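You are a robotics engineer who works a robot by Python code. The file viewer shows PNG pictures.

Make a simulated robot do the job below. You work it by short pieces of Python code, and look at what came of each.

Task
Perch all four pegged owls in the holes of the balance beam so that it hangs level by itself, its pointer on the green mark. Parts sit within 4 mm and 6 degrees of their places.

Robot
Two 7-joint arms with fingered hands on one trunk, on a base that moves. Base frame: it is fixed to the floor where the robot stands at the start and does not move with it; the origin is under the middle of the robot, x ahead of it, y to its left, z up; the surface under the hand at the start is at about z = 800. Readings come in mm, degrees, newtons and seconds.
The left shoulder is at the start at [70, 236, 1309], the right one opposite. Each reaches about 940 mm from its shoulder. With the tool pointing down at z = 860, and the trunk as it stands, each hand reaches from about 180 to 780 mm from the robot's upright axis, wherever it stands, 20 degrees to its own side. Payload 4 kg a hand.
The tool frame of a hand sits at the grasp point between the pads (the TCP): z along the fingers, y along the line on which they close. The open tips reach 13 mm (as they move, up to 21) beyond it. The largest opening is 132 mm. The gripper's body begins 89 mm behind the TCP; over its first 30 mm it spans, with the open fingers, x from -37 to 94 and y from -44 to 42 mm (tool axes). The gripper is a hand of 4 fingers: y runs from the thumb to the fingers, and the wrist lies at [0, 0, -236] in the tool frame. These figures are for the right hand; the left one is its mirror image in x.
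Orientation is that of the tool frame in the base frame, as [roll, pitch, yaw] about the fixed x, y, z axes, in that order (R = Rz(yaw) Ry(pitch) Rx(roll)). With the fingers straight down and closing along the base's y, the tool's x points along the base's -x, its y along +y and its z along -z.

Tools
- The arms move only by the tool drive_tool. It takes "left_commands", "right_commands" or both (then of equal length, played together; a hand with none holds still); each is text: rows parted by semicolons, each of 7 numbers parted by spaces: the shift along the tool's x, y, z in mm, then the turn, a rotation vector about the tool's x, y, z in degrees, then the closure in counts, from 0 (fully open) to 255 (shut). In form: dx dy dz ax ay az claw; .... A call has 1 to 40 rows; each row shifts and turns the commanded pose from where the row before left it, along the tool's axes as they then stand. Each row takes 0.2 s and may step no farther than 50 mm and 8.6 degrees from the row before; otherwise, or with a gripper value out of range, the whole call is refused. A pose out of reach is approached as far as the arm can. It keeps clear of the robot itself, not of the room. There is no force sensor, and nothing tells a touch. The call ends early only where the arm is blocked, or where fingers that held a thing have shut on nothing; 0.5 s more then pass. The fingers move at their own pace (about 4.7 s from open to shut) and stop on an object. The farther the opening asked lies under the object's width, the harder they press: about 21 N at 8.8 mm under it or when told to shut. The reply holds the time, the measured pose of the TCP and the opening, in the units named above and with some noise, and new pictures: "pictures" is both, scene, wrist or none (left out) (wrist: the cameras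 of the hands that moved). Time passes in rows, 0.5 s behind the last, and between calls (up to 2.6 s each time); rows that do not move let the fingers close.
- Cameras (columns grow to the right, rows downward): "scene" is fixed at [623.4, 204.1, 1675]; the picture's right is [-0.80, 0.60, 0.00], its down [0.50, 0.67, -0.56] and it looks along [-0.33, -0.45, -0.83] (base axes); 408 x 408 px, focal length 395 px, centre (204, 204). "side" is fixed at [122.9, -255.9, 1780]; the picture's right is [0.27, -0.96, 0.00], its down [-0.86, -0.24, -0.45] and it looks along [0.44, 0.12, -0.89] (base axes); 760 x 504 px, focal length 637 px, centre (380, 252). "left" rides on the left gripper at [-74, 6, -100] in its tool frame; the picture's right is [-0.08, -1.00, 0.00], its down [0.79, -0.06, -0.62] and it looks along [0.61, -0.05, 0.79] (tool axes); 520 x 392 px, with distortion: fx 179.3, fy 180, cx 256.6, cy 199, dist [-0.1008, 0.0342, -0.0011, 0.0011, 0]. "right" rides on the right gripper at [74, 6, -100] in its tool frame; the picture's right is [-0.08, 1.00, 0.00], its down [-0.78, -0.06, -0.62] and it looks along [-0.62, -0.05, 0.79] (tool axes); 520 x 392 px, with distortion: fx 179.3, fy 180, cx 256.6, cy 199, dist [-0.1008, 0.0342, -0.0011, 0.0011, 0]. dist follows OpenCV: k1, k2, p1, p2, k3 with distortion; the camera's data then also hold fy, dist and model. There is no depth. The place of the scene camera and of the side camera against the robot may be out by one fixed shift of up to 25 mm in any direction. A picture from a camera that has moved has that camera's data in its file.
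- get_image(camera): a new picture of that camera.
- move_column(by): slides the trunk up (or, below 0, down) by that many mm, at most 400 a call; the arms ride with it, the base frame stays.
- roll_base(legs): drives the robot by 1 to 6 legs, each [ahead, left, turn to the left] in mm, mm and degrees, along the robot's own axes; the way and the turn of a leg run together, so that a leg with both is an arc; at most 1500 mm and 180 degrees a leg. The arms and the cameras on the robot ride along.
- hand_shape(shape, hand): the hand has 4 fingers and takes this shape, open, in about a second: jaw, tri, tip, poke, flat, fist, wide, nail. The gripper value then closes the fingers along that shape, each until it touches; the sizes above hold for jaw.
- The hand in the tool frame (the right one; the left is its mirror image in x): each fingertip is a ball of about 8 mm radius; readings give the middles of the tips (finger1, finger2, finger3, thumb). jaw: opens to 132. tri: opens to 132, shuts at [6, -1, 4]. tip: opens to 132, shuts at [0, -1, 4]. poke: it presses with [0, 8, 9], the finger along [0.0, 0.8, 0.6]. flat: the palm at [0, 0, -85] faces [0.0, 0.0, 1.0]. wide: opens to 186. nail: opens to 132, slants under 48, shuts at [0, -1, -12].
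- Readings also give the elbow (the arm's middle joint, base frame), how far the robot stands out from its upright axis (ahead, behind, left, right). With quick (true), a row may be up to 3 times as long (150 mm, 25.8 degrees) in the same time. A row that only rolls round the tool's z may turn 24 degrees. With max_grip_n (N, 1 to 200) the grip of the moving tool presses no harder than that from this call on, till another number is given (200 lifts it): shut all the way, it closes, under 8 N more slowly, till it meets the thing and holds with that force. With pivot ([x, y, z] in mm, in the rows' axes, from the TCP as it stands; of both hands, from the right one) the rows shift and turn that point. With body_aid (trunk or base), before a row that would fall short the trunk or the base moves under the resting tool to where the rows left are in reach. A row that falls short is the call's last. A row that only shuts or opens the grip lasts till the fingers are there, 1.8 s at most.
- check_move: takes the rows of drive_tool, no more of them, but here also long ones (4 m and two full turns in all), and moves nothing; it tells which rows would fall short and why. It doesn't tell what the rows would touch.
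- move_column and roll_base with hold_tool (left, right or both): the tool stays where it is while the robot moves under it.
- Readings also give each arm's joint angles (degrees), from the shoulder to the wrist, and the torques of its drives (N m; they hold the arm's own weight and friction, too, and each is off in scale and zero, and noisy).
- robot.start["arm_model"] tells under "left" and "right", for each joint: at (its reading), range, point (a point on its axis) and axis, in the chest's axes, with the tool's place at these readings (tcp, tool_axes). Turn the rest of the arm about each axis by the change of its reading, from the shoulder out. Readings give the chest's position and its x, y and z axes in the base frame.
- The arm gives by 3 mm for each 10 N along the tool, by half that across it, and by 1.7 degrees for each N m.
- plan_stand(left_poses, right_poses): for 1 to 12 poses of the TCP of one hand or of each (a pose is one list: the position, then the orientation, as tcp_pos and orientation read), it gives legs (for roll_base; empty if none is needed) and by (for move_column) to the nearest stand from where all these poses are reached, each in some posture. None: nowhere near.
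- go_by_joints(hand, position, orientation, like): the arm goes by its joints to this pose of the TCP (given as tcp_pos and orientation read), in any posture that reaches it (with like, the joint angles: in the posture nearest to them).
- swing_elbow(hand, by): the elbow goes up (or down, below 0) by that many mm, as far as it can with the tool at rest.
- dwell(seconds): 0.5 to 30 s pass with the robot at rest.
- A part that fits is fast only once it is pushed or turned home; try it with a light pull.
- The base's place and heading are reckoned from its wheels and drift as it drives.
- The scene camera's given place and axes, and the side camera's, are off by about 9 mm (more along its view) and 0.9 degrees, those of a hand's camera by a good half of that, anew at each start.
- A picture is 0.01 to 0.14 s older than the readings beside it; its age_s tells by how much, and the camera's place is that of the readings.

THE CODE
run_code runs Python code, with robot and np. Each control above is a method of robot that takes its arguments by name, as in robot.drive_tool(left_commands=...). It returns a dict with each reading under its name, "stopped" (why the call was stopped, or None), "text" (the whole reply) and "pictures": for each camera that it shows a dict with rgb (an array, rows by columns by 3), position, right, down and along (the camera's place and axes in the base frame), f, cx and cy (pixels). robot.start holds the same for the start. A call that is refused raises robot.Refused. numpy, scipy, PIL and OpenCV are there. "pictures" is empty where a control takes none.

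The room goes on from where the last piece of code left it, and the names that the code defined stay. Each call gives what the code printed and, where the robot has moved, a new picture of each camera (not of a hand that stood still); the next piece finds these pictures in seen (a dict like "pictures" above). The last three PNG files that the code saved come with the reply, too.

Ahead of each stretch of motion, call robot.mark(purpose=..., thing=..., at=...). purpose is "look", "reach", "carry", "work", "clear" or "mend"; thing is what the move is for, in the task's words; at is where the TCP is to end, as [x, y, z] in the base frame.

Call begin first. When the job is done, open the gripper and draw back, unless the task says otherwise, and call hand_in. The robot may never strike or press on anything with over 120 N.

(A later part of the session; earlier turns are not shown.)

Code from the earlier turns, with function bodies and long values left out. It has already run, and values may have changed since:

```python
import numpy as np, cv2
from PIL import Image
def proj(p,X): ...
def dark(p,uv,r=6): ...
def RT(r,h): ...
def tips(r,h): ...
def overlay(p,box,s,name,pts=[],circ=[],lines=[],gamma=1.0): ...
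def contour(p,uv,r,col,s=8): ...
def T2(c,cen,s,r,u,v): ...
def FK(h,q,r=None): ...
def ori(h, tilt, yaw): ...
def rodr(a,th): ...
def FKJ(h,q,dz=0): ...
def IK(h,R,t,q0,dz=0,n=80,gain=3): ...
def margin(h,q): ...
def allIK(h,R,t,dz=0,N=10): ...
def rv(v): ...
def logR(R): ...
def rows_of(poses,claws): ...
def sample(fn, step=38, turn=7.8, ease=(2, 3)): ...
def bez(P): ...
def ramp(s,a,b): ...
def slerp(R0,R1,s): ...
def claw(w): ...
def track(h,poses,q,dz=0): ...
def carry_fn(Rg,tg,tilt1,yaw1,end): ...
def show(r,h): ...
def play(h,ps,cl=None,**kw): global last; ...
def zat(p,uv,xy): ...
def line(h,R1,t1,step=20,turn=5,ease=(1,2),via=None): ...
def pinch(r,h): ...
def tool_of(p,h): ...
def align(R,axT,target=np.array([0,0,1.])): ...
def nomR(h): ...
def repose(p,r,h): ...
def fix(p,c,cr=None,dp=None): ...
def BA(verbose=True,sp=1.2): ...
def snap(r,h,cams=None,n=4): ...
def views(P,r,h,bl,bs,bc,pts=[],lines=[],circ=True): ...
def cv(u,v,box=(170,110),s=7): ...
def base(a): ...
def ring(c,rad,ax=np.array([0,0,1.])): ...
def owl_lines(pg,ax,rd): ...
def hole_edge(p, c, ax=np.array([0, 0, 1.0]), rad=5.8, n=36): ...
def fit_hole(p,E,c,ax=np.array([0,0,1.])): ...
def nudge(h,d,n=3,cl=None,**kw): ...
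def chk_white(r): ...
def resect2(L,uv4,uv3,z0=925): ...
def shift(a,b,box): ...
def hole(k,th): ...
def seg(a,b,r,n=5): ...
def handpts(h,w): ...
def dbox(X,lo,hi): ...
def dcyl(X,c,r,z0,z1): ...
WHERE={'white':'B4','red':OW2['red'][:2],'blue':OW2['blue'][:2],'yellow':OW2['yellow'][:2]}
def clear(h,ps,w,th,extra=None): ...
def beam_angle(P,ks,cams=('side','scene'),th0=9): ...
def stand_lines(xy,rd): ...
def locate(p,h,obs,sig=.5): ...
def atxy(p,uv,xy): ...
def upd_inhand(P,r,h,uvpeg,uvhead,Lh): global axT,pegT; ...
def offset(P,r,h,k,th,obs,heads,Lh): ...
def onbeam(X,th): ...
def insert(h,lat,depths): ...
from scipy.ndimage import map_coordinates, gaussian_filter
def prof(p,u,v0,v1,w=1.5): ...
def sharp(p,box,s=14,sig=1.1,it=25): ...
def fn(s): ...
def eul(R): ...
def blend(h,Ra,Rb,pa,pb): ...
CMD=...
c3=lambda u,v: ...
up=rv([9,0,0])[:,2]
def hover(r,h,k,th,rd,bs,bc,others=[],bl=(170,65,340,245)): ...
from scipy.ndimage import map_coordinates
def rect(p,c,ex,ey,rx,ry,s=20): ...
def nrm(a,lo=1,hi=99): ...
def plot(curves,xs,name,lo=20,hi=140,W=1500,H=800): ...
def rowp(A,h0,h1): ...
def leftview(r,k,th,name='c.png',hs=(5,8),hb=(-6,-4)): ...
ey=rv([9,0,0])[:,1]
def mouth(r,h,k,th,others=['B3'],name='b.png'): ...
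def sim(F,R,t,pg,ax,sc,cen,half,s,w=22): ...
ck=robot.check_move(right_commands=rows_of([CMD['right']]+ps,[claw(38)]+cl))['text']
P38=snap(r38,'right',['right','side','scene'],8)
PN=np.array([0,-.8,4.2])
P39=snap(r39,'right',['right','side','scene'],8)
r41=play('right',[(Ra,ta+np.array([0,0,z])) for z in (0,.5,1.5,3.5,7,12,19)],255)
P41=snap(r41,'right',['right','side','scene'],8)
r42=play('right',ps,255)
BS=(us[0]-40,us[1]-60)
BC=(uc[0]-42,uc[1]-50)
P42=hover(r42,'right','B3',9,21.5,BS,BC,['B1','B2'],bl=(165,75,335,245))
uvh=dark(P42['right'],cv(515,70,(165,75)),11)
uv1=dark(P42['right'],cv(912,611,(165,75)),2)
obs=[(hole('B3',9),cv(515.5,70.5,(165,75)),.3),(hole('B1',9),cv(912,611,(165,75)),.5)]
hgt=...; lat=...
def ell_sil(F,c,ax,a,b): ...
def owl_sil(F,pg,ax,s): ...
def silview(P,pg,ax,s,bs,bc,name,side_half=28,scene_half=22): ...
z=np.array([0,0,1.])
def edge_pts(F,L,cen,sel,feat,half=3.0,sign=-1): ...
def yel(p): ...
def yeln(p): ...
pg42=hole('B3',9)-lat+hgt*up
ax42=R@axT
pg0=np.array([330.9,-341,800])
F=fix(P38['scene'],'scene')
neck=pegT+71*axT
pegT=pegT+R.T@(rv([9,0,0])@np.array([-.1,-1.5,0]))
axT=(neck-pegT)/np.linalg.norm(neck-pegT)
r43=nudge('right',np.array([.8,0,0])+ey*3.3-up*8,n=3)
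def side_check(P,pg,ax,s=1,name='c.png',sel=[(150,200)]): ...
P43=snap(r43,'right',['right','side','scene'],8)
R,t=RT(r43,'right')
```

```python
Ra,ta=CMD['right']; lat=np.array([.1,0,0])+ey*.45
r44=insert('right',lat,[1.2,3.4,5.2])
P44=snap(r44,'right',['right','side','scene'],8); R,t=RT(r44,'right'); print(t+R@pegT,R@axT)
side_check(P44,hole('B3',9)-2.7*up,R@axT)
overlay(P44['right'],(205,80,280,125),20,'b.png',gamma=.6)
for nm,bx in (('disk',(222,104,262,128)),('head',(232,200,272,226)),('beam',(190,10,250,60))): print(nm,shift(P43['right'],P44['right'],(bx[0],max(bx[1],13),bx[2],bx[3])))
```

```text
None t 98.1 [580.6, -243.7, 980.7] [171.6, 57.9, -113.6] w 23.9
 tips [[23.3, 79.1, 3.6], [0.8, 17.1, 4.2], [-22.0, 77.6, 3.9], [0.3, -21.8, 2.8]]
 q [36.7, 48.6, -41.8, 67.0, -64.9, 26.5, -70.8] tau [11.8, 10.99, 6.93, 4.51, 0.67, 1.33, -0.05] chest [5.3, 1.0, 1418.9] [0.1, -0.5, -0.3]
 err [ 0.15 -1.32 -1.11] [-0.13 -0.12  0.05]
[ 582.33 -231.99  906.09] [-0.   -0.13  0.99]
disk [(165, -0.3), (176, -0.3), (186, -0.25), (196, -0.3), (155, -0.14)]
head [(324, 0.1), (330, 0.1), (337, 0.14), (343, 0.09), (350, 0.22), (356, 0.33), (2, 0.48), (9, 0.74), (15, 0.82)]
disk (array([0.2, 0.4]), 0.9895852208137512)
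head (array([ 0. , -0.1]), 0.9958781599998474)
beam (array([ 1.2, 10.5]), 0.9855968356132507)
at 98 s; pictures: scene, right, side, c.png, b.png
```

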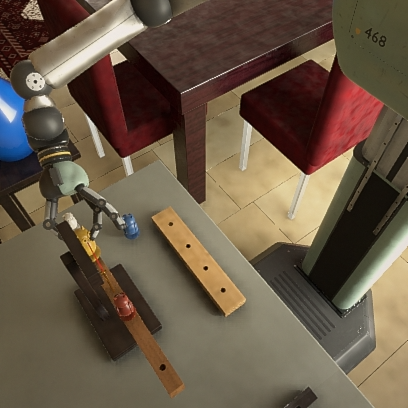

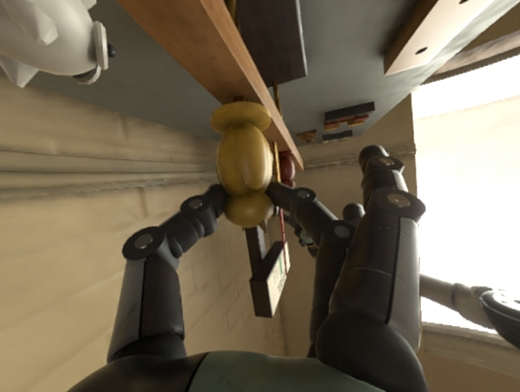

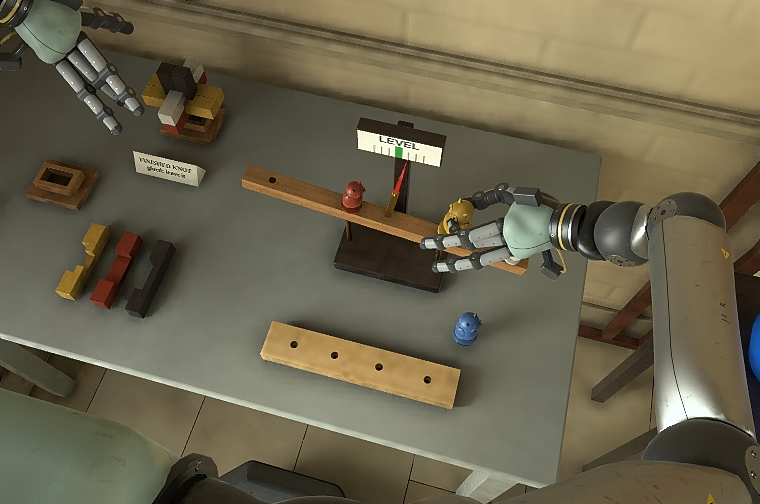

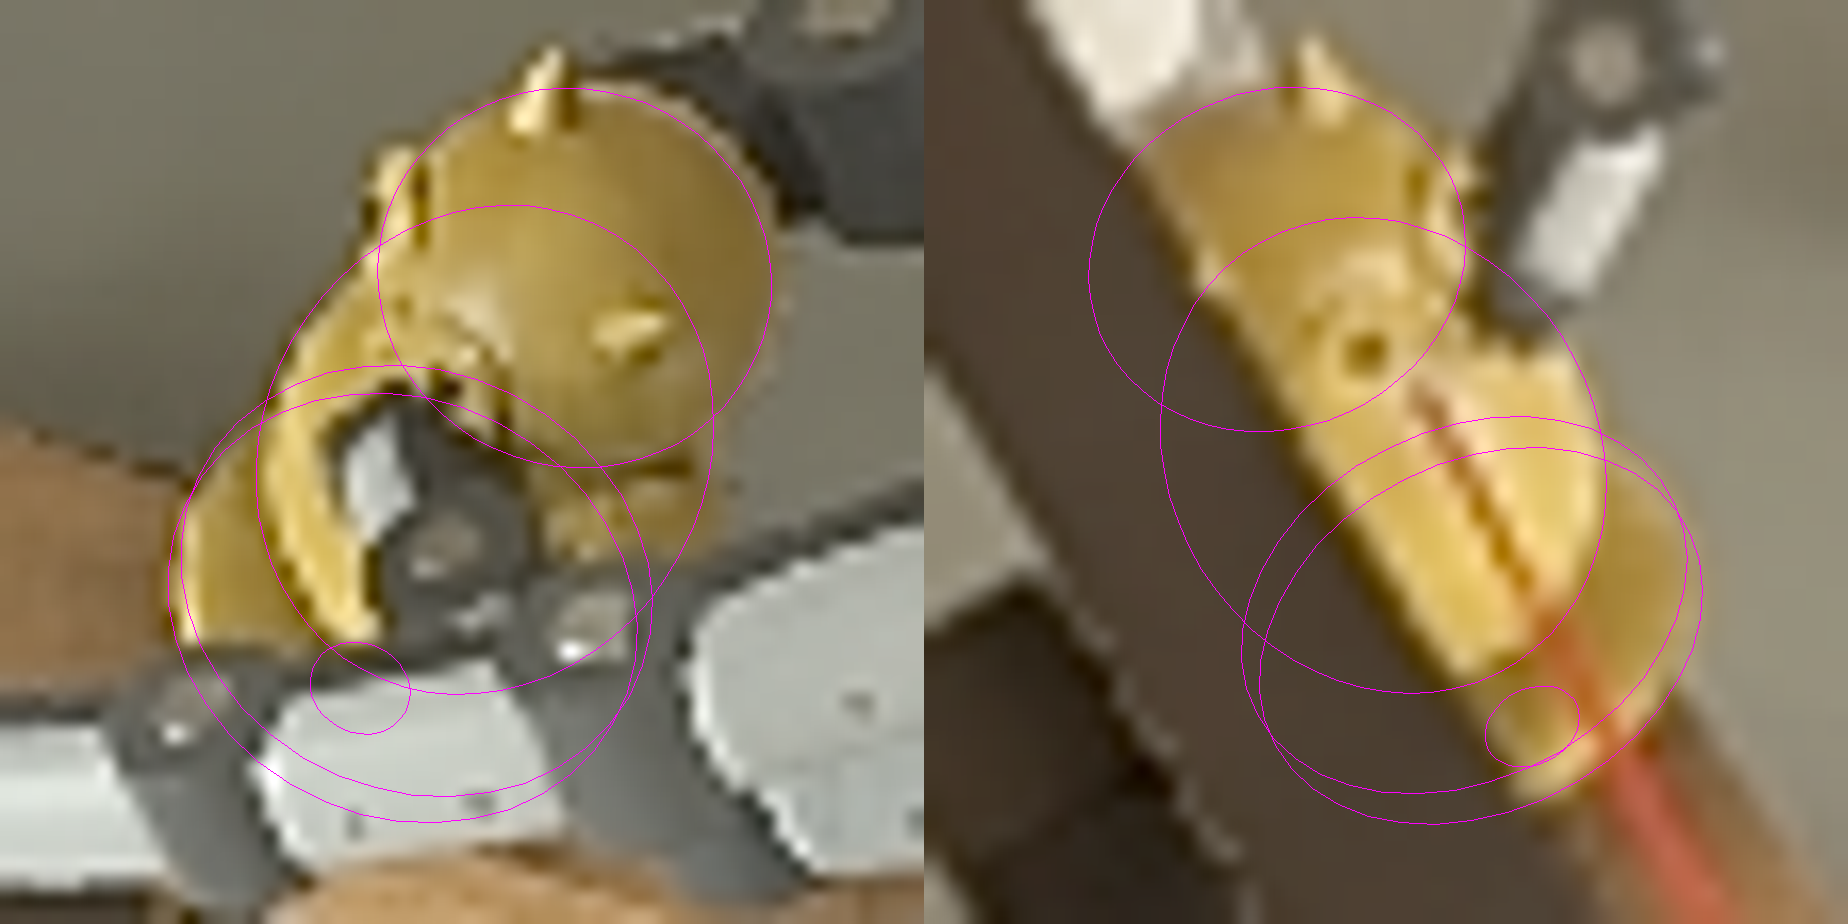

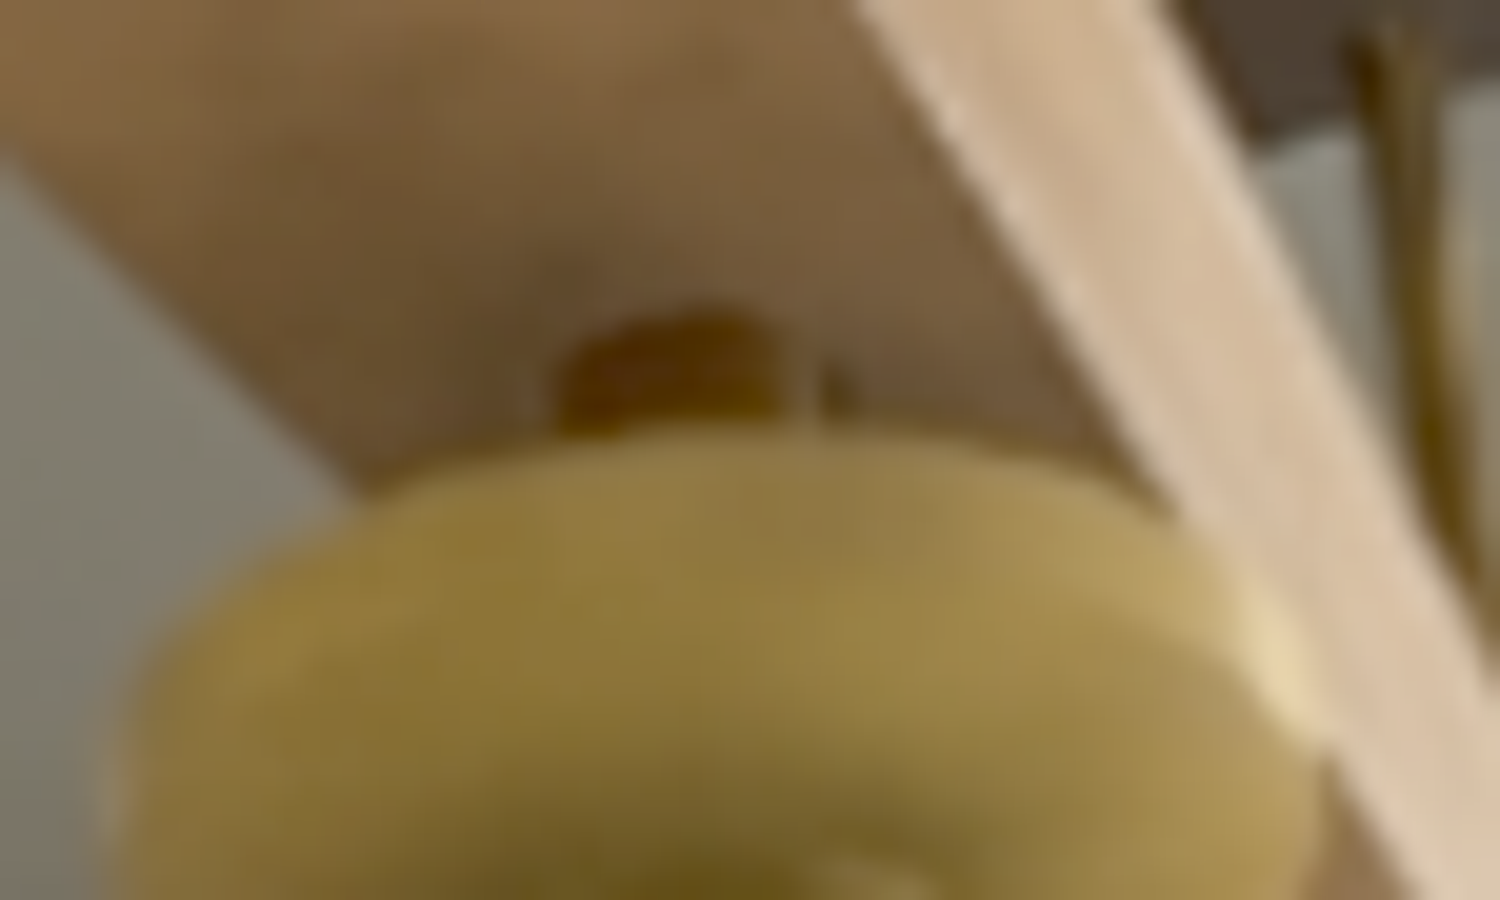

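```python
Ra,ta=CMD['right']
r45=play('right',[CMD['right']]+[(Ra,ta-up*d+np.array([-.5,0,0])*min(1,d/6)) for d in (2.5,6,9.5,12.5,14.3)])
P45=snap(r45,'right',['right','side','scene'],6); R,t=RT(r45,'right'); print(t+R@pegT,R@axT)
side_check(P45,hole('B3',9)-17*up,R@axT)
overlay(P45['right'],(165,75,335,245),6,'b.png',gamma=.6)
for nm,bx in (('disk',(222,104,262,128)),('head',(232,200,272,226))): print(nm,shift(P44['right'],P45['right'],bx))
WHERE['yellow']='B3'
Rc,tc=CMD['right']
BL=np.array([469.0,-291.9])
RB=ori('right',52,60); tB=np.r_[BL,865]-RB@PN; tpre=tB-RB[:,2]*24
pos=bez([tc,tc-Rc[:,2]*60+up*25,np.array([470,-330,1000]),tpre-RB[:,2]*55+[0,0,20],tpre])
ps=sample(lambda s:(slerp(Rc,RB,ramp(s,.15,.85)),pos(s)),step=30,turn=6,ease=(2,3))
print(len(ps),clear('right',ps[:3],48,9),clear('right',ps[2:-3],52,9),clear('right',ps[-4:],52,9),clear('right',[(RB,tpre),(RB,tB)],50,9),sep='\n')
print(np.array([p[1] for p in ps]).round())
print(robot.check_move(right_commands=rows_of(ps+[(RB,tB)],claw(50)))['text'])
```

```text
None t 99.4 [580.2, -239.4, 968.2] [171.6, 58.0, -113.5] w 23.9
 tips [[23.3, 79.1, 3.6], [0.8, 17.1, 4.2], [-22.0, 77.6, 3.9], [0.3, -21.8, 2.8]]
 q [37.0, 47.3, -43.2, 64.6, -64.2, 26.8, -72.4] tau [12.57, 10.13, 6.79, 4.79, 0.62, 1.3, 0.01] chest [5.4, 1.0, 1418.9] [0.1, -0.5, -0.3]
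 err [0.25 0.74 0.51] [-0.04 -0.16  0.15]
[ 581.96 -227.57  893.61] [-0.   -0.13  0.99]
disk [(165, -0.39), (176, -0.65), (186, -0.63), (195, -0.74), (155, -0.34)]
head [(324, -0.46), (330, -0.35), (337, -0.21), (343, -0.06), (350, -0.11), (356, -0.11), (2, -0.15), (9, 0.08), (15, 0.36)]
disk (array([0.3, 0.6]), 0.9443149566650391)
head (array([0. , 0.1]), 0.9893499612808228)
12
{'table': 138, 'rack': 142, 'plate': 135, 'dial': 91, 'beam': 47, 'stem': 75, 'white': 25, 'red': 119, 'blue': 73, 'yellow': -3}
{'table': 95, 'rack': 70, 'plate': 141, 'dial': 99, 'beam': 67, 'stem': 101, 'white': 37, 'red': 146, 'blue': 31, 'yellow': 0}
{'table': 54, 'rack': 29, 'plate': 103, 'dial': 221, 'beam': 55, 'stem': 197, 'white': 61, 'red': 238, 'blue': 8, 'yellow': 100}
{'table': 40, 'rack': 15, 'plate': 79, 'dial': 229, 'beam': 43, 'stem': 183, 'white': 48, 'red': 223, 'blue': 2, 'yellow': 88}
[[ 580. -240.  968.]
 [ 578. -247.  974.]
 [ 570. -261.  986.]
 [ 551. -281.  995.]
 [ 528. -299.  995.]
 [ 503. -313.  987.]
 [ 481. -324.  972.]
 [ 462. -329.  950.]
 [ 453. -328.  922.]
 [ 452. -321.  901.]
 [ 455. -315.  888.]
 [ 457. -311.  882.]]
every row is in reach
right fingertips at the last pose, as now bent (base frame): [[393.0, -264.0, 847.0], [454.0, -282.0, 865.0], [408.0, -240.0, 883.0], [487.0, -303.0, 866.0]]
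at 99 s; pictures: scene, right, side, c.png, b.png
```

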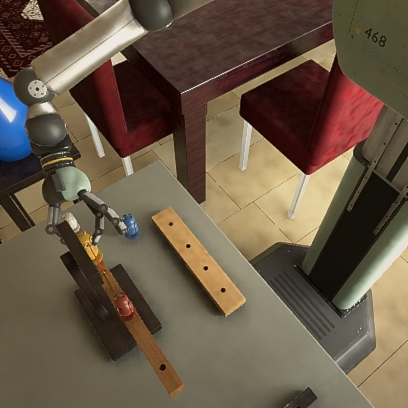

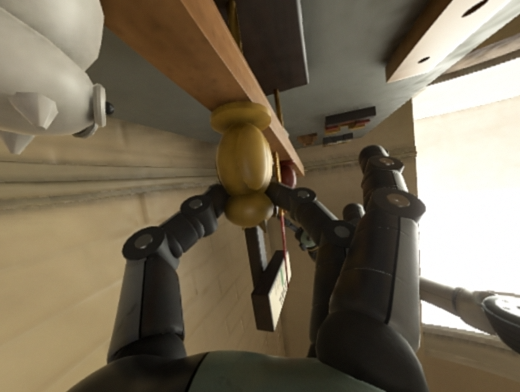

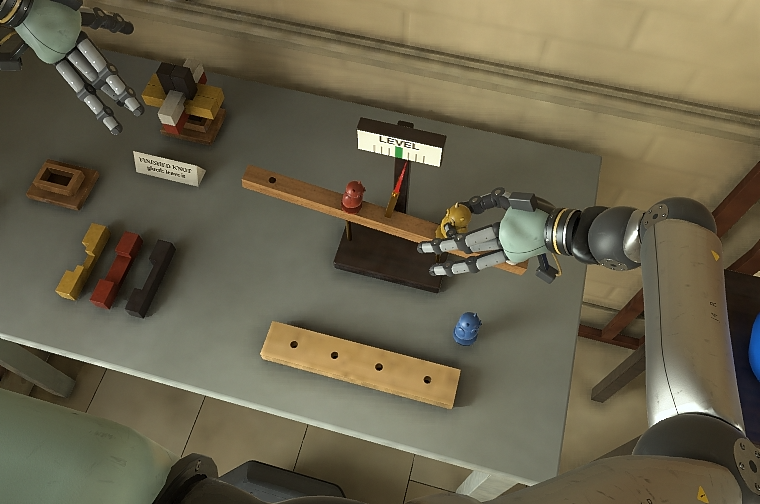

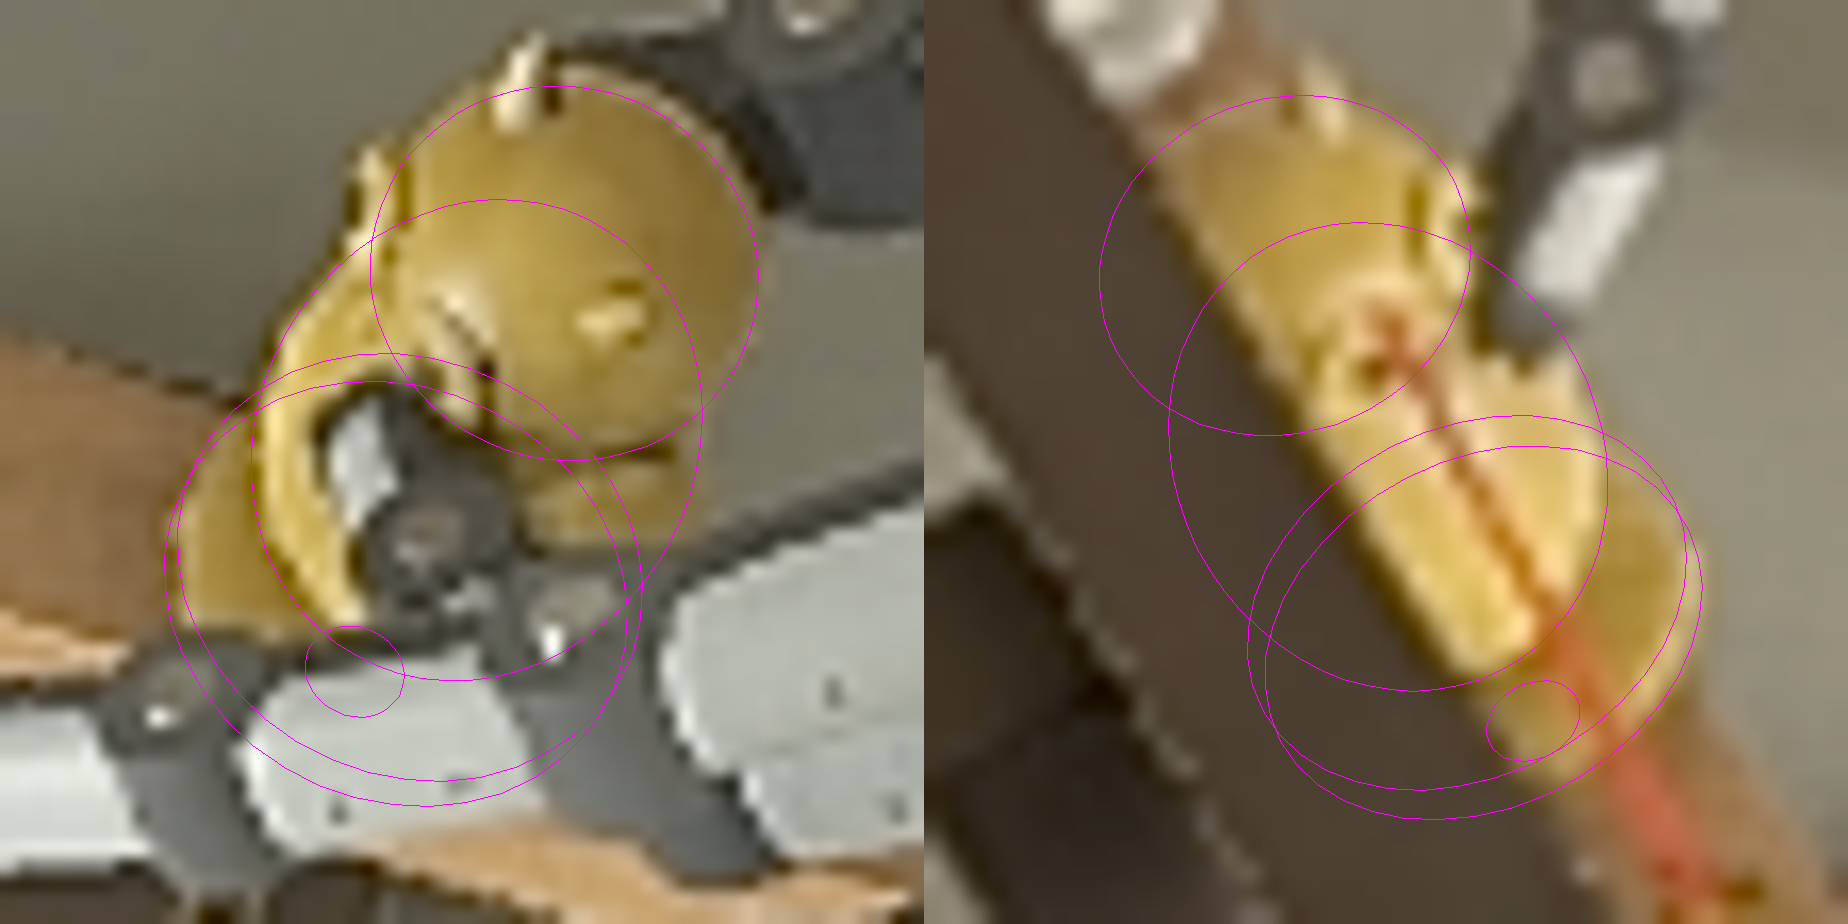

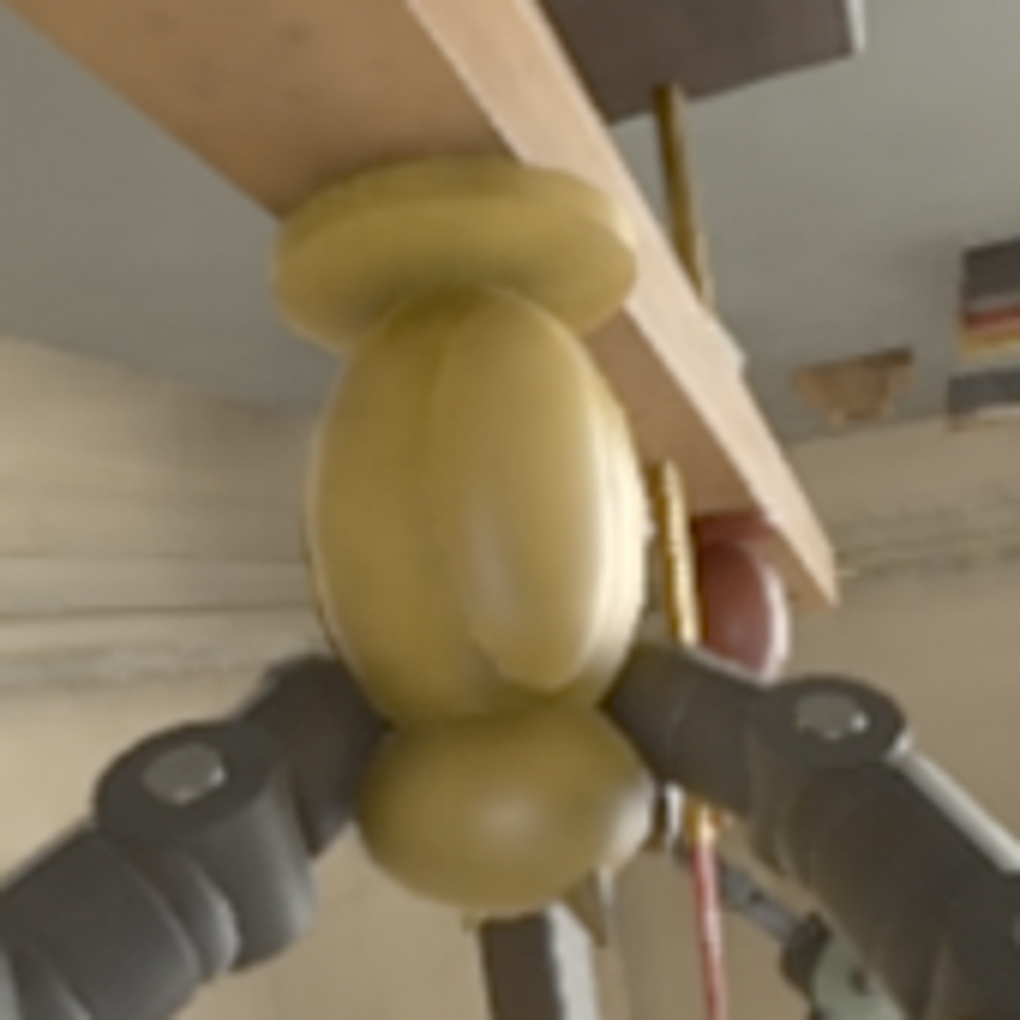

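```python
Rc,tc=CMD['right']; tc=tc-up*1.4
pos=bez([tc,tc-Rc[:,2]*45+up*18,tc-Rc[:,2]*75+up*30,np.array([460,-330,1000]),tpre-RB[:,2]*50+[0,0,20],tpre])
ps=sample(lambda s:(slerp(Rc,RB,ramp(s,.15,.85)),pos(s)),step=30,turn=6,ease=(2,3))
cs=[clear('right',ps[:3],48,9),clear('right',ps[2:-3],50,9),clear('right',ps[-4:],50,9)]; print(len(ps),*cs,sep='\n')
ck=robot.check_move(right_commands=rows_of([CMD['right']]+ps,claw(50)))['text']; assert 'every row is in reach' in ck and cs[1]['yellow']>3
r=nudge('right',-up*1.4,n=1)
robot.mark(purpose='clear',thing='yellow owl',at=[float(v) for v in tc])
r46=play('right',[CMD['right']]*2,claw(50))
P46=snap(r46,'right',['right','side'],2); overlay(P46['right'],(165,75,335,245),5,'b.png',gamma=.7)
if r46['right_width']>45:
    robot.mark(purpose='reach',thing='blue owl',at=[float(v) for v in tB])
    r47=play('right',ps,claw(50))
    P47=snap(r47,'right',['right','side','scene'],8); print('given-read',P47['right']['given']-P47['right']['position'])
    views(P47,r47,'right',(165,75,335,245),(425,280),(90,180),lines=stand_lines(BL,18.5),pts=[np.r_[BL,874],np.r_[BL,865]]); print(tips(r47,'right'))
```

```text
13
{'table': 137, 'rack': 141, 'plate': 133, 'dial': 92, 'beam': 45, 'stem': 75, 'white': 24, 'red': 118, 'blue': 72, 'yellow': -2}
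{'table': 92, 'rack': 67, 'plate': 139, 'dial': 96, 'beam': 69, 'stem': 97, 'white': 43, 'red': 143, 'blue': 29, 'yellow': 2}
{'table': 54, 'rack': 29, 'plate': 103, 'dial': 222, 'beam': 56, 'stem': 197, 'white': 62, 'red': 238, 'blue': 7, 'yellow': 101}
Traceback (most recent call last):
  File "code92", line 5, in <module>
    ck=robot.check_move(right_commands=rows_of([CMD['right']]+ps,claw(50)))['text']; assert 'every row is in reach' in ck and cs[1]['yellow']>3
                                                                                            ^^^^^^^^^^^^^^^^^^^^^^^^^^^^^^^^^^^^^^^^^^^^^^^^^^^
AssertionError
at 99 s; pictures: scene, side
```

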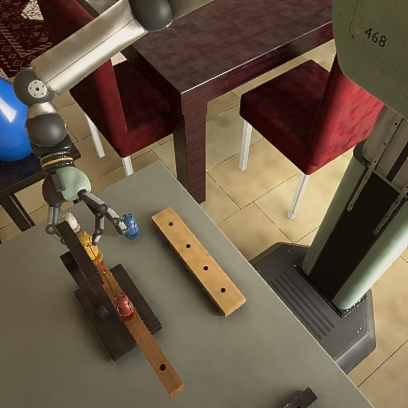

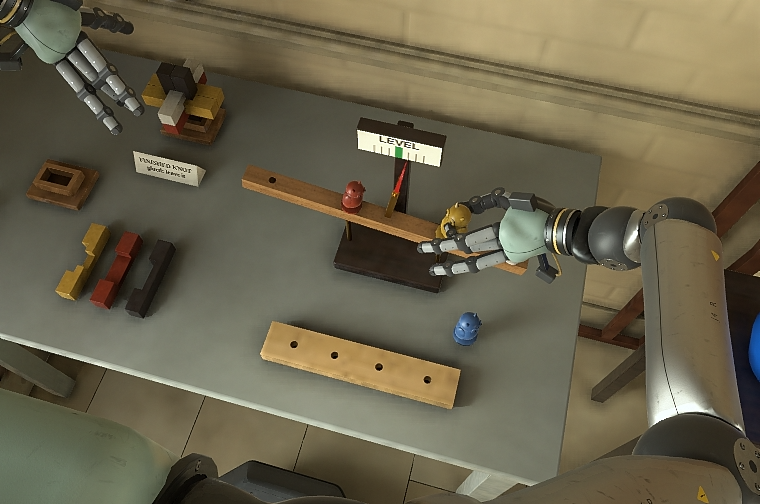

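```python
pos=bez([tc,tc-Rc[:,2]*50+up*22+[5,0,0],tc-Rc[:,2]*80+up*30+[8,0,0],np.array([460,-330,1000]),tpre-RB[:,2]*50+[0,0,20],tpre])
ps=sample(lambda s:(slerp(Rc,RB,ramp(s,.15,.85)),pos(s)),step=30,turn=6,ease=(2,3))
cs=[clear('right',ps[:3],50,9),clear('right',ps[2:-3],50,9),clear('right',ps[-4:],50,9)]; print(len(ps),*cs,sep='\n')
ck=robot.check_move(right_commands=rows_of([CMD['right']]+ps,claw(50)))['text']; assert 'every row is in reach' in ck and cs[1]['yellow']>=2
r=nudge('right',-up*1.4,n=1)
robot.mark(purpose='clear',thing='yellow owl',at=[float(v) for v in tc])
r46=play('right',[CMD['right']]*2,claw(50))
P46=snap(r46,'right',['right','side'],2); overlay(P46['right'],(165,75,335,245),5,'b.png',gamma=.7)
if r46['right_width']>45:
    robot.mark(purpose='reach',thing='blue owl',at=[float(v) for v in tB])
    r47=play('right',ps,claw(50))
    P47=snap(r47,'right',['right','side','scene'],8); print('given-read',P47['right']['given']-P47['right']['position'])
    views(P47,r47,'right',(165,75,335,245),(425,280),(90,180),lines=stand_lines(BL,18.5),pts=[np.r_[BL,874],np.r_[BL,865]]); print(tips(r47,'right'))
```

```text
13
{'table': 137, 'rack': 141, 'plate': 133, 'dial': 92, 'beam': 46, 'stem': 75, 'white': 24, 'red': 118, 'blue': 72, 'yellow': -1}
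{'table': 93, 'rack': 68, 'plate': 140, 'dial': 94, 'beam': 71, 'stem': 96, 'white': 43, 'red': 143, 'blue': 30, 'yellow': 4}
{'table': 54, 'rack': 29, 'plate': 103, 'dial': 221, 'beam': 56, 'stem': 197, 'white': 62, 'red': 238, 'blue': 7, 'yellow': 101}
None t 100.1 [579.8, -241.7, 967.8] [171.6, 58.0, -113.5] w 23.9
 tips [[23.3, 79.1, 3.6], [0.8, 17.1, 4.2], [-22.0, 77.6, 3.9], [0.3, -21.8, 2.8]]
 q [36.8, 47.3, -43.2, 64.6, -64.1, 26.8, -72.4] tau [11.52, 9.08, 6.43, 5.12, 0.33, 0.92, 0.05] chest [5.1, 0.8, 1418.9] [0.1, -0.5, -0.3]
 err [-0.15 -1.78  1.5 ] [-0.04 -0.16  0.15]
None t 101.6 [580.6, -240.3, 966.1] [171.6, 57.9, -113.7] w 50.5
 tips [[23.1, 100.0, -10.4], [-0.4, 33.6, 5.5], [-23.4, 102.2, -11.7], [0.1, -35.0, 3.1]]
 q [36.8, 47.3, -43.1, 64.7, -64.0, 26.7, -72.3] tau [11.83, 10.13, 6.28, 4.24, 0.37, 0.85, 0.0] chest [5.1, 1.1, 1418.9] [0.1, -0.5, -0.3]
 err [ 0.65 -0.38 -0.2 ] [-0.13 -0.12 -0.05]
None t 104.4 [456.7, -309.9, 880.3] [-179.8, 52.2, -119.7] w 50.7
 tips [[23.2, 101.8, -11.8], [-0.4, 33.6, 5.5], [-23.4, 102.2, -11.7], [0.1, -35.0, 3.1]]
 q [-3.5, 60.3, -26.1, 88.1, -37.4, 19.1, -66.1] tau [4.93, 15.71, 6.41, 4.52, 0.79, 0.59, 0.08] chest [5.7, -0.5, 1417.7] [0.1, -0.5, -0.3]
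 err [-0.5   0.84 -2.06] [ 0.11 -0.21  0.14]
given-read [ 0.83 -0.93  0.29]
[[ 356.71 -279.65  868.98]
 [ 429.85 -289.19  877.17]
 [ 370.56 -254.57  905.74]
 [ 488.25 -325.26  878.4 ]]
at 104 s; pictures: scene, right, side, b.png, a.png, c.png
```

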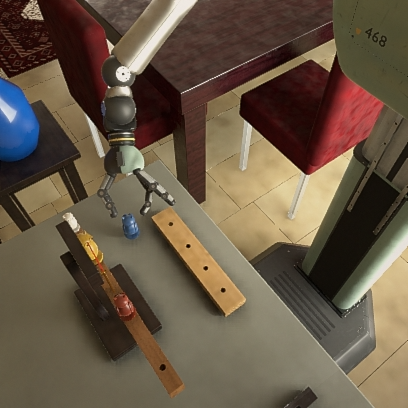

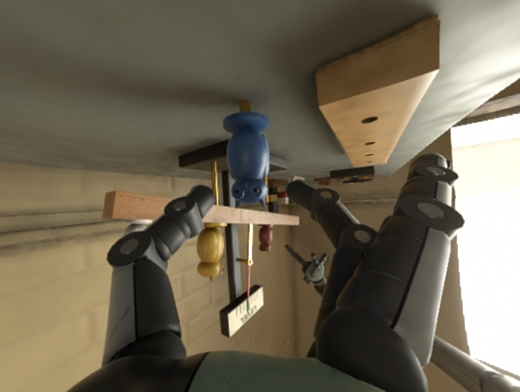

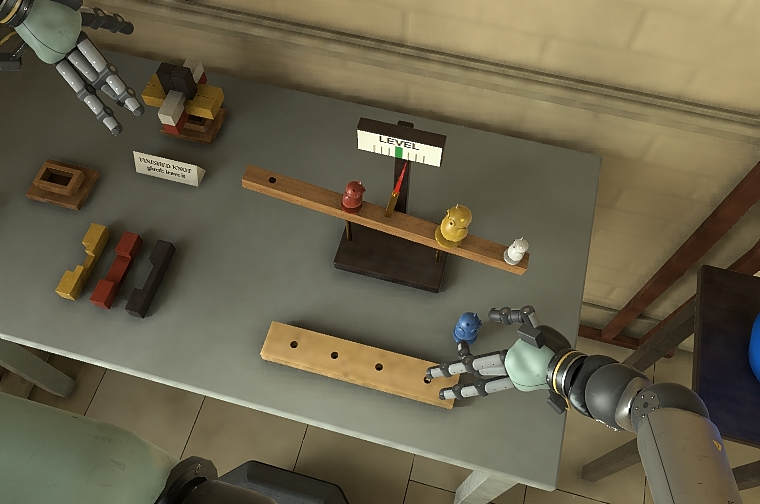

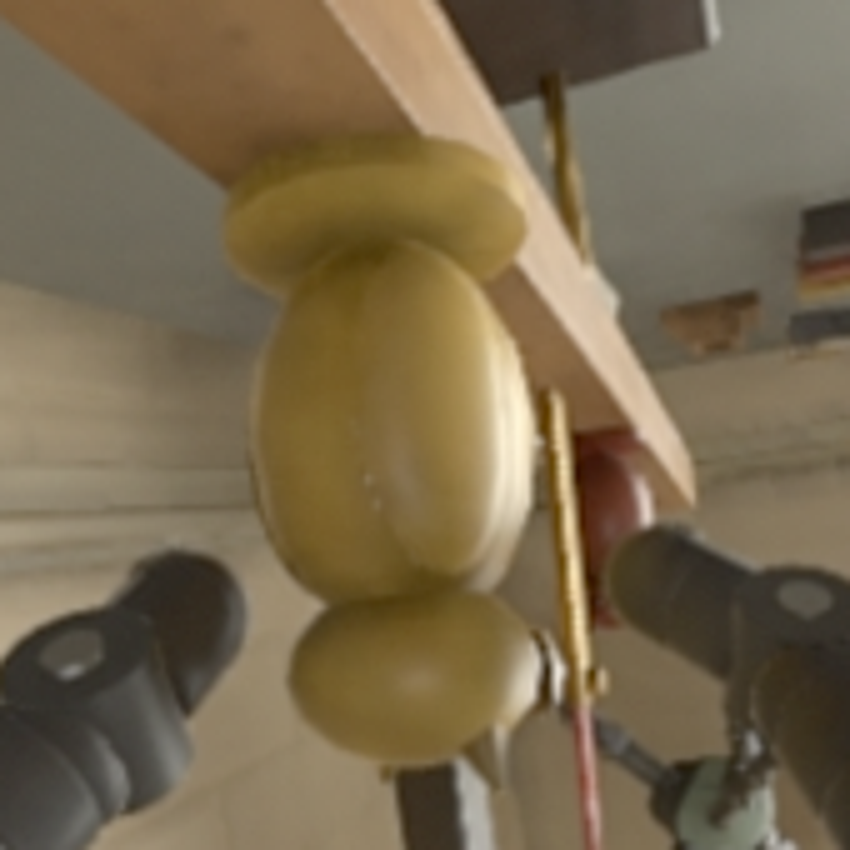

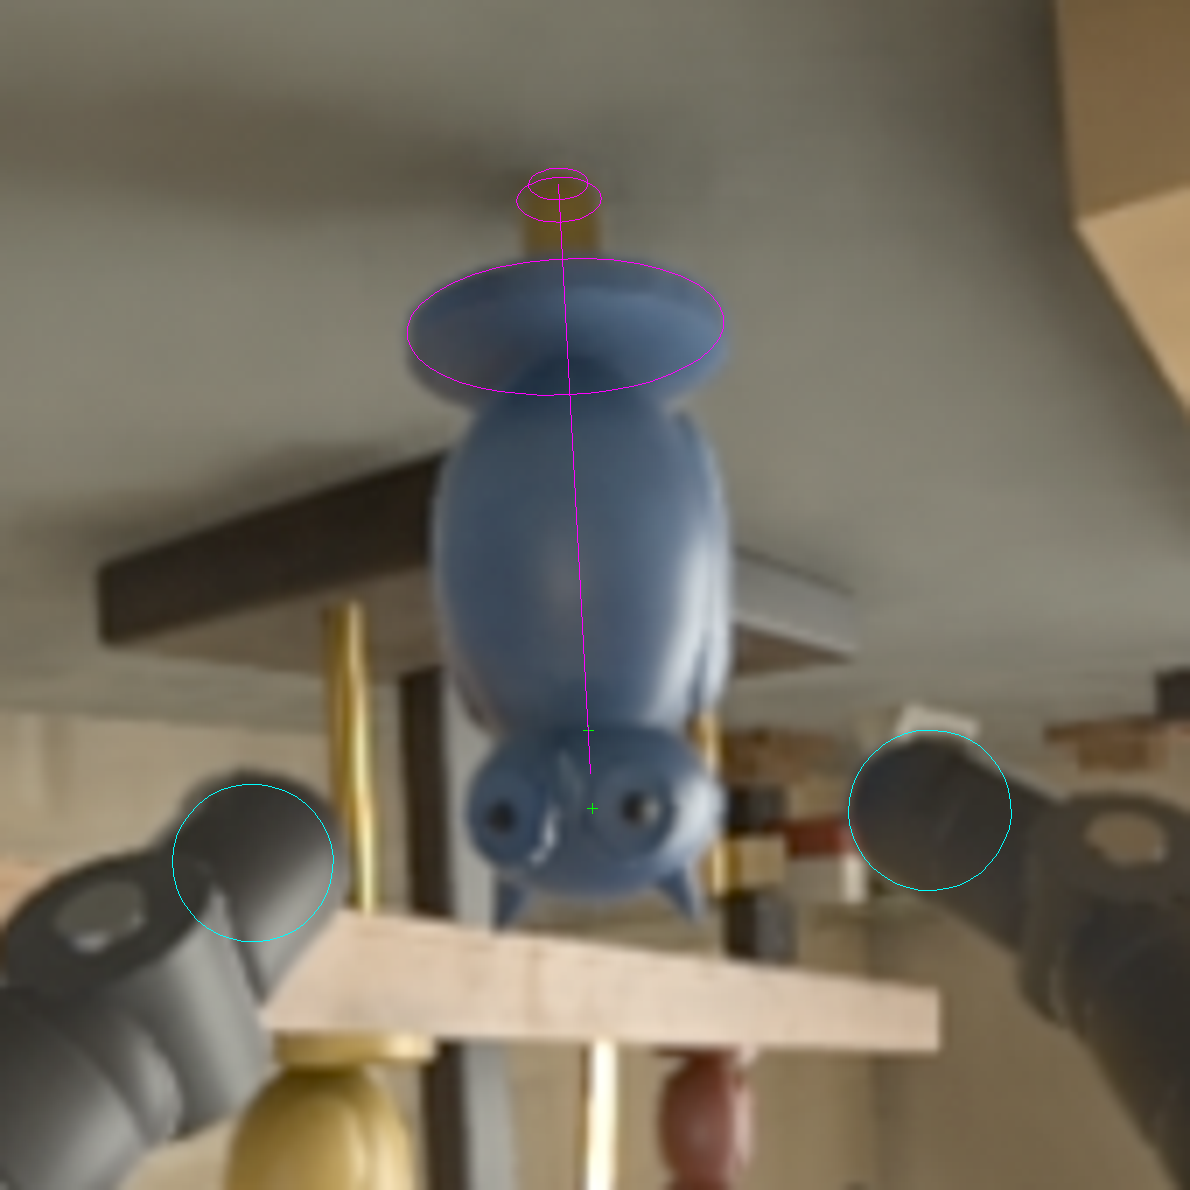

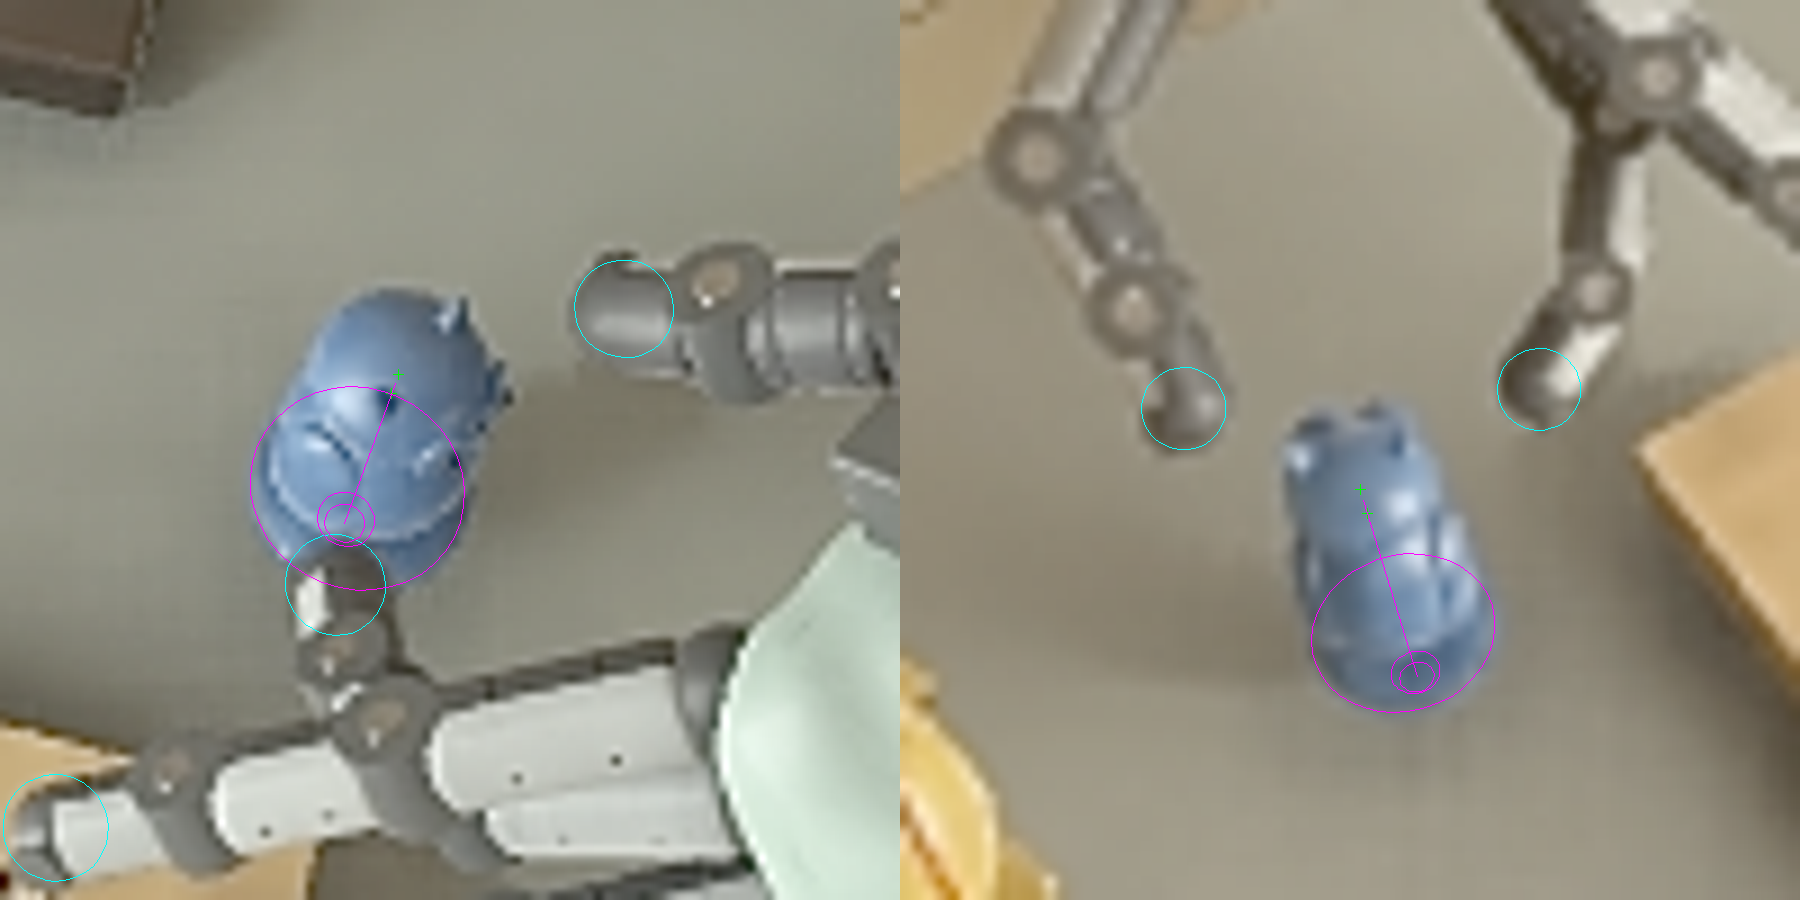

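```python
fw=np.array([.5,.866,0]); tB2=tB+fw*1.0+[0,0,.2]
ps=line('right',RB,tB2,step=9,turn=4,ease=(1,2))
r48=play('right',ps,[claw(50)]*(len(ps)-3)+[claw(39)]*2)
P48=snap(r48,'right',['right','side','scene'],8); print('given-read',P48['right']['given']-P48['right']['position'])
views(P48,r48,'right',(165,75,335,245),(425,280),(90,180),lines=stand_lines(BL,18.5)+[tips(r48,'right')[[1,3]]],pts=[np.r_[BL,874],np.r_[BL,865]]); print(tips(r48,'right'),pinch(r48,'right'))
```

```text
None t 105.9 [467.6, -292.6, 867.1] [-179.8, 52.0, -119.7] w 38.8
 tips [[23.2, 101.8, -11.8], [0.3, 27.3, 4.5], [-23.4, 102.2, -11.7], [0.1, -29.2, 2.7]]
 q [-0.1, 57.0, -28.5, 85.8, -38.1, 17.1, -67.4] tau [6.15, 14.28, 5.84, 3.98, 0.58, 0.62, -0.05] chest [5.8, -0.4, 1417.7] [0.1, -0.5, -0.3]
 err [ 0.45  0.9  -0.69] [-0.06 -0.11  0.14]
given-read [-0.68  0.36 -1.04]
[[ 367.59 -262.38  855.86]
 [ 445.6  -276.1   864.03]
 [ 381.5  -237.19  892.52]
 [ 493.96 -305.35  865.42]] [ 469.78 -290.72  864.73]
at 106 s; pictures: scene, right, side, a.png, c.png
```

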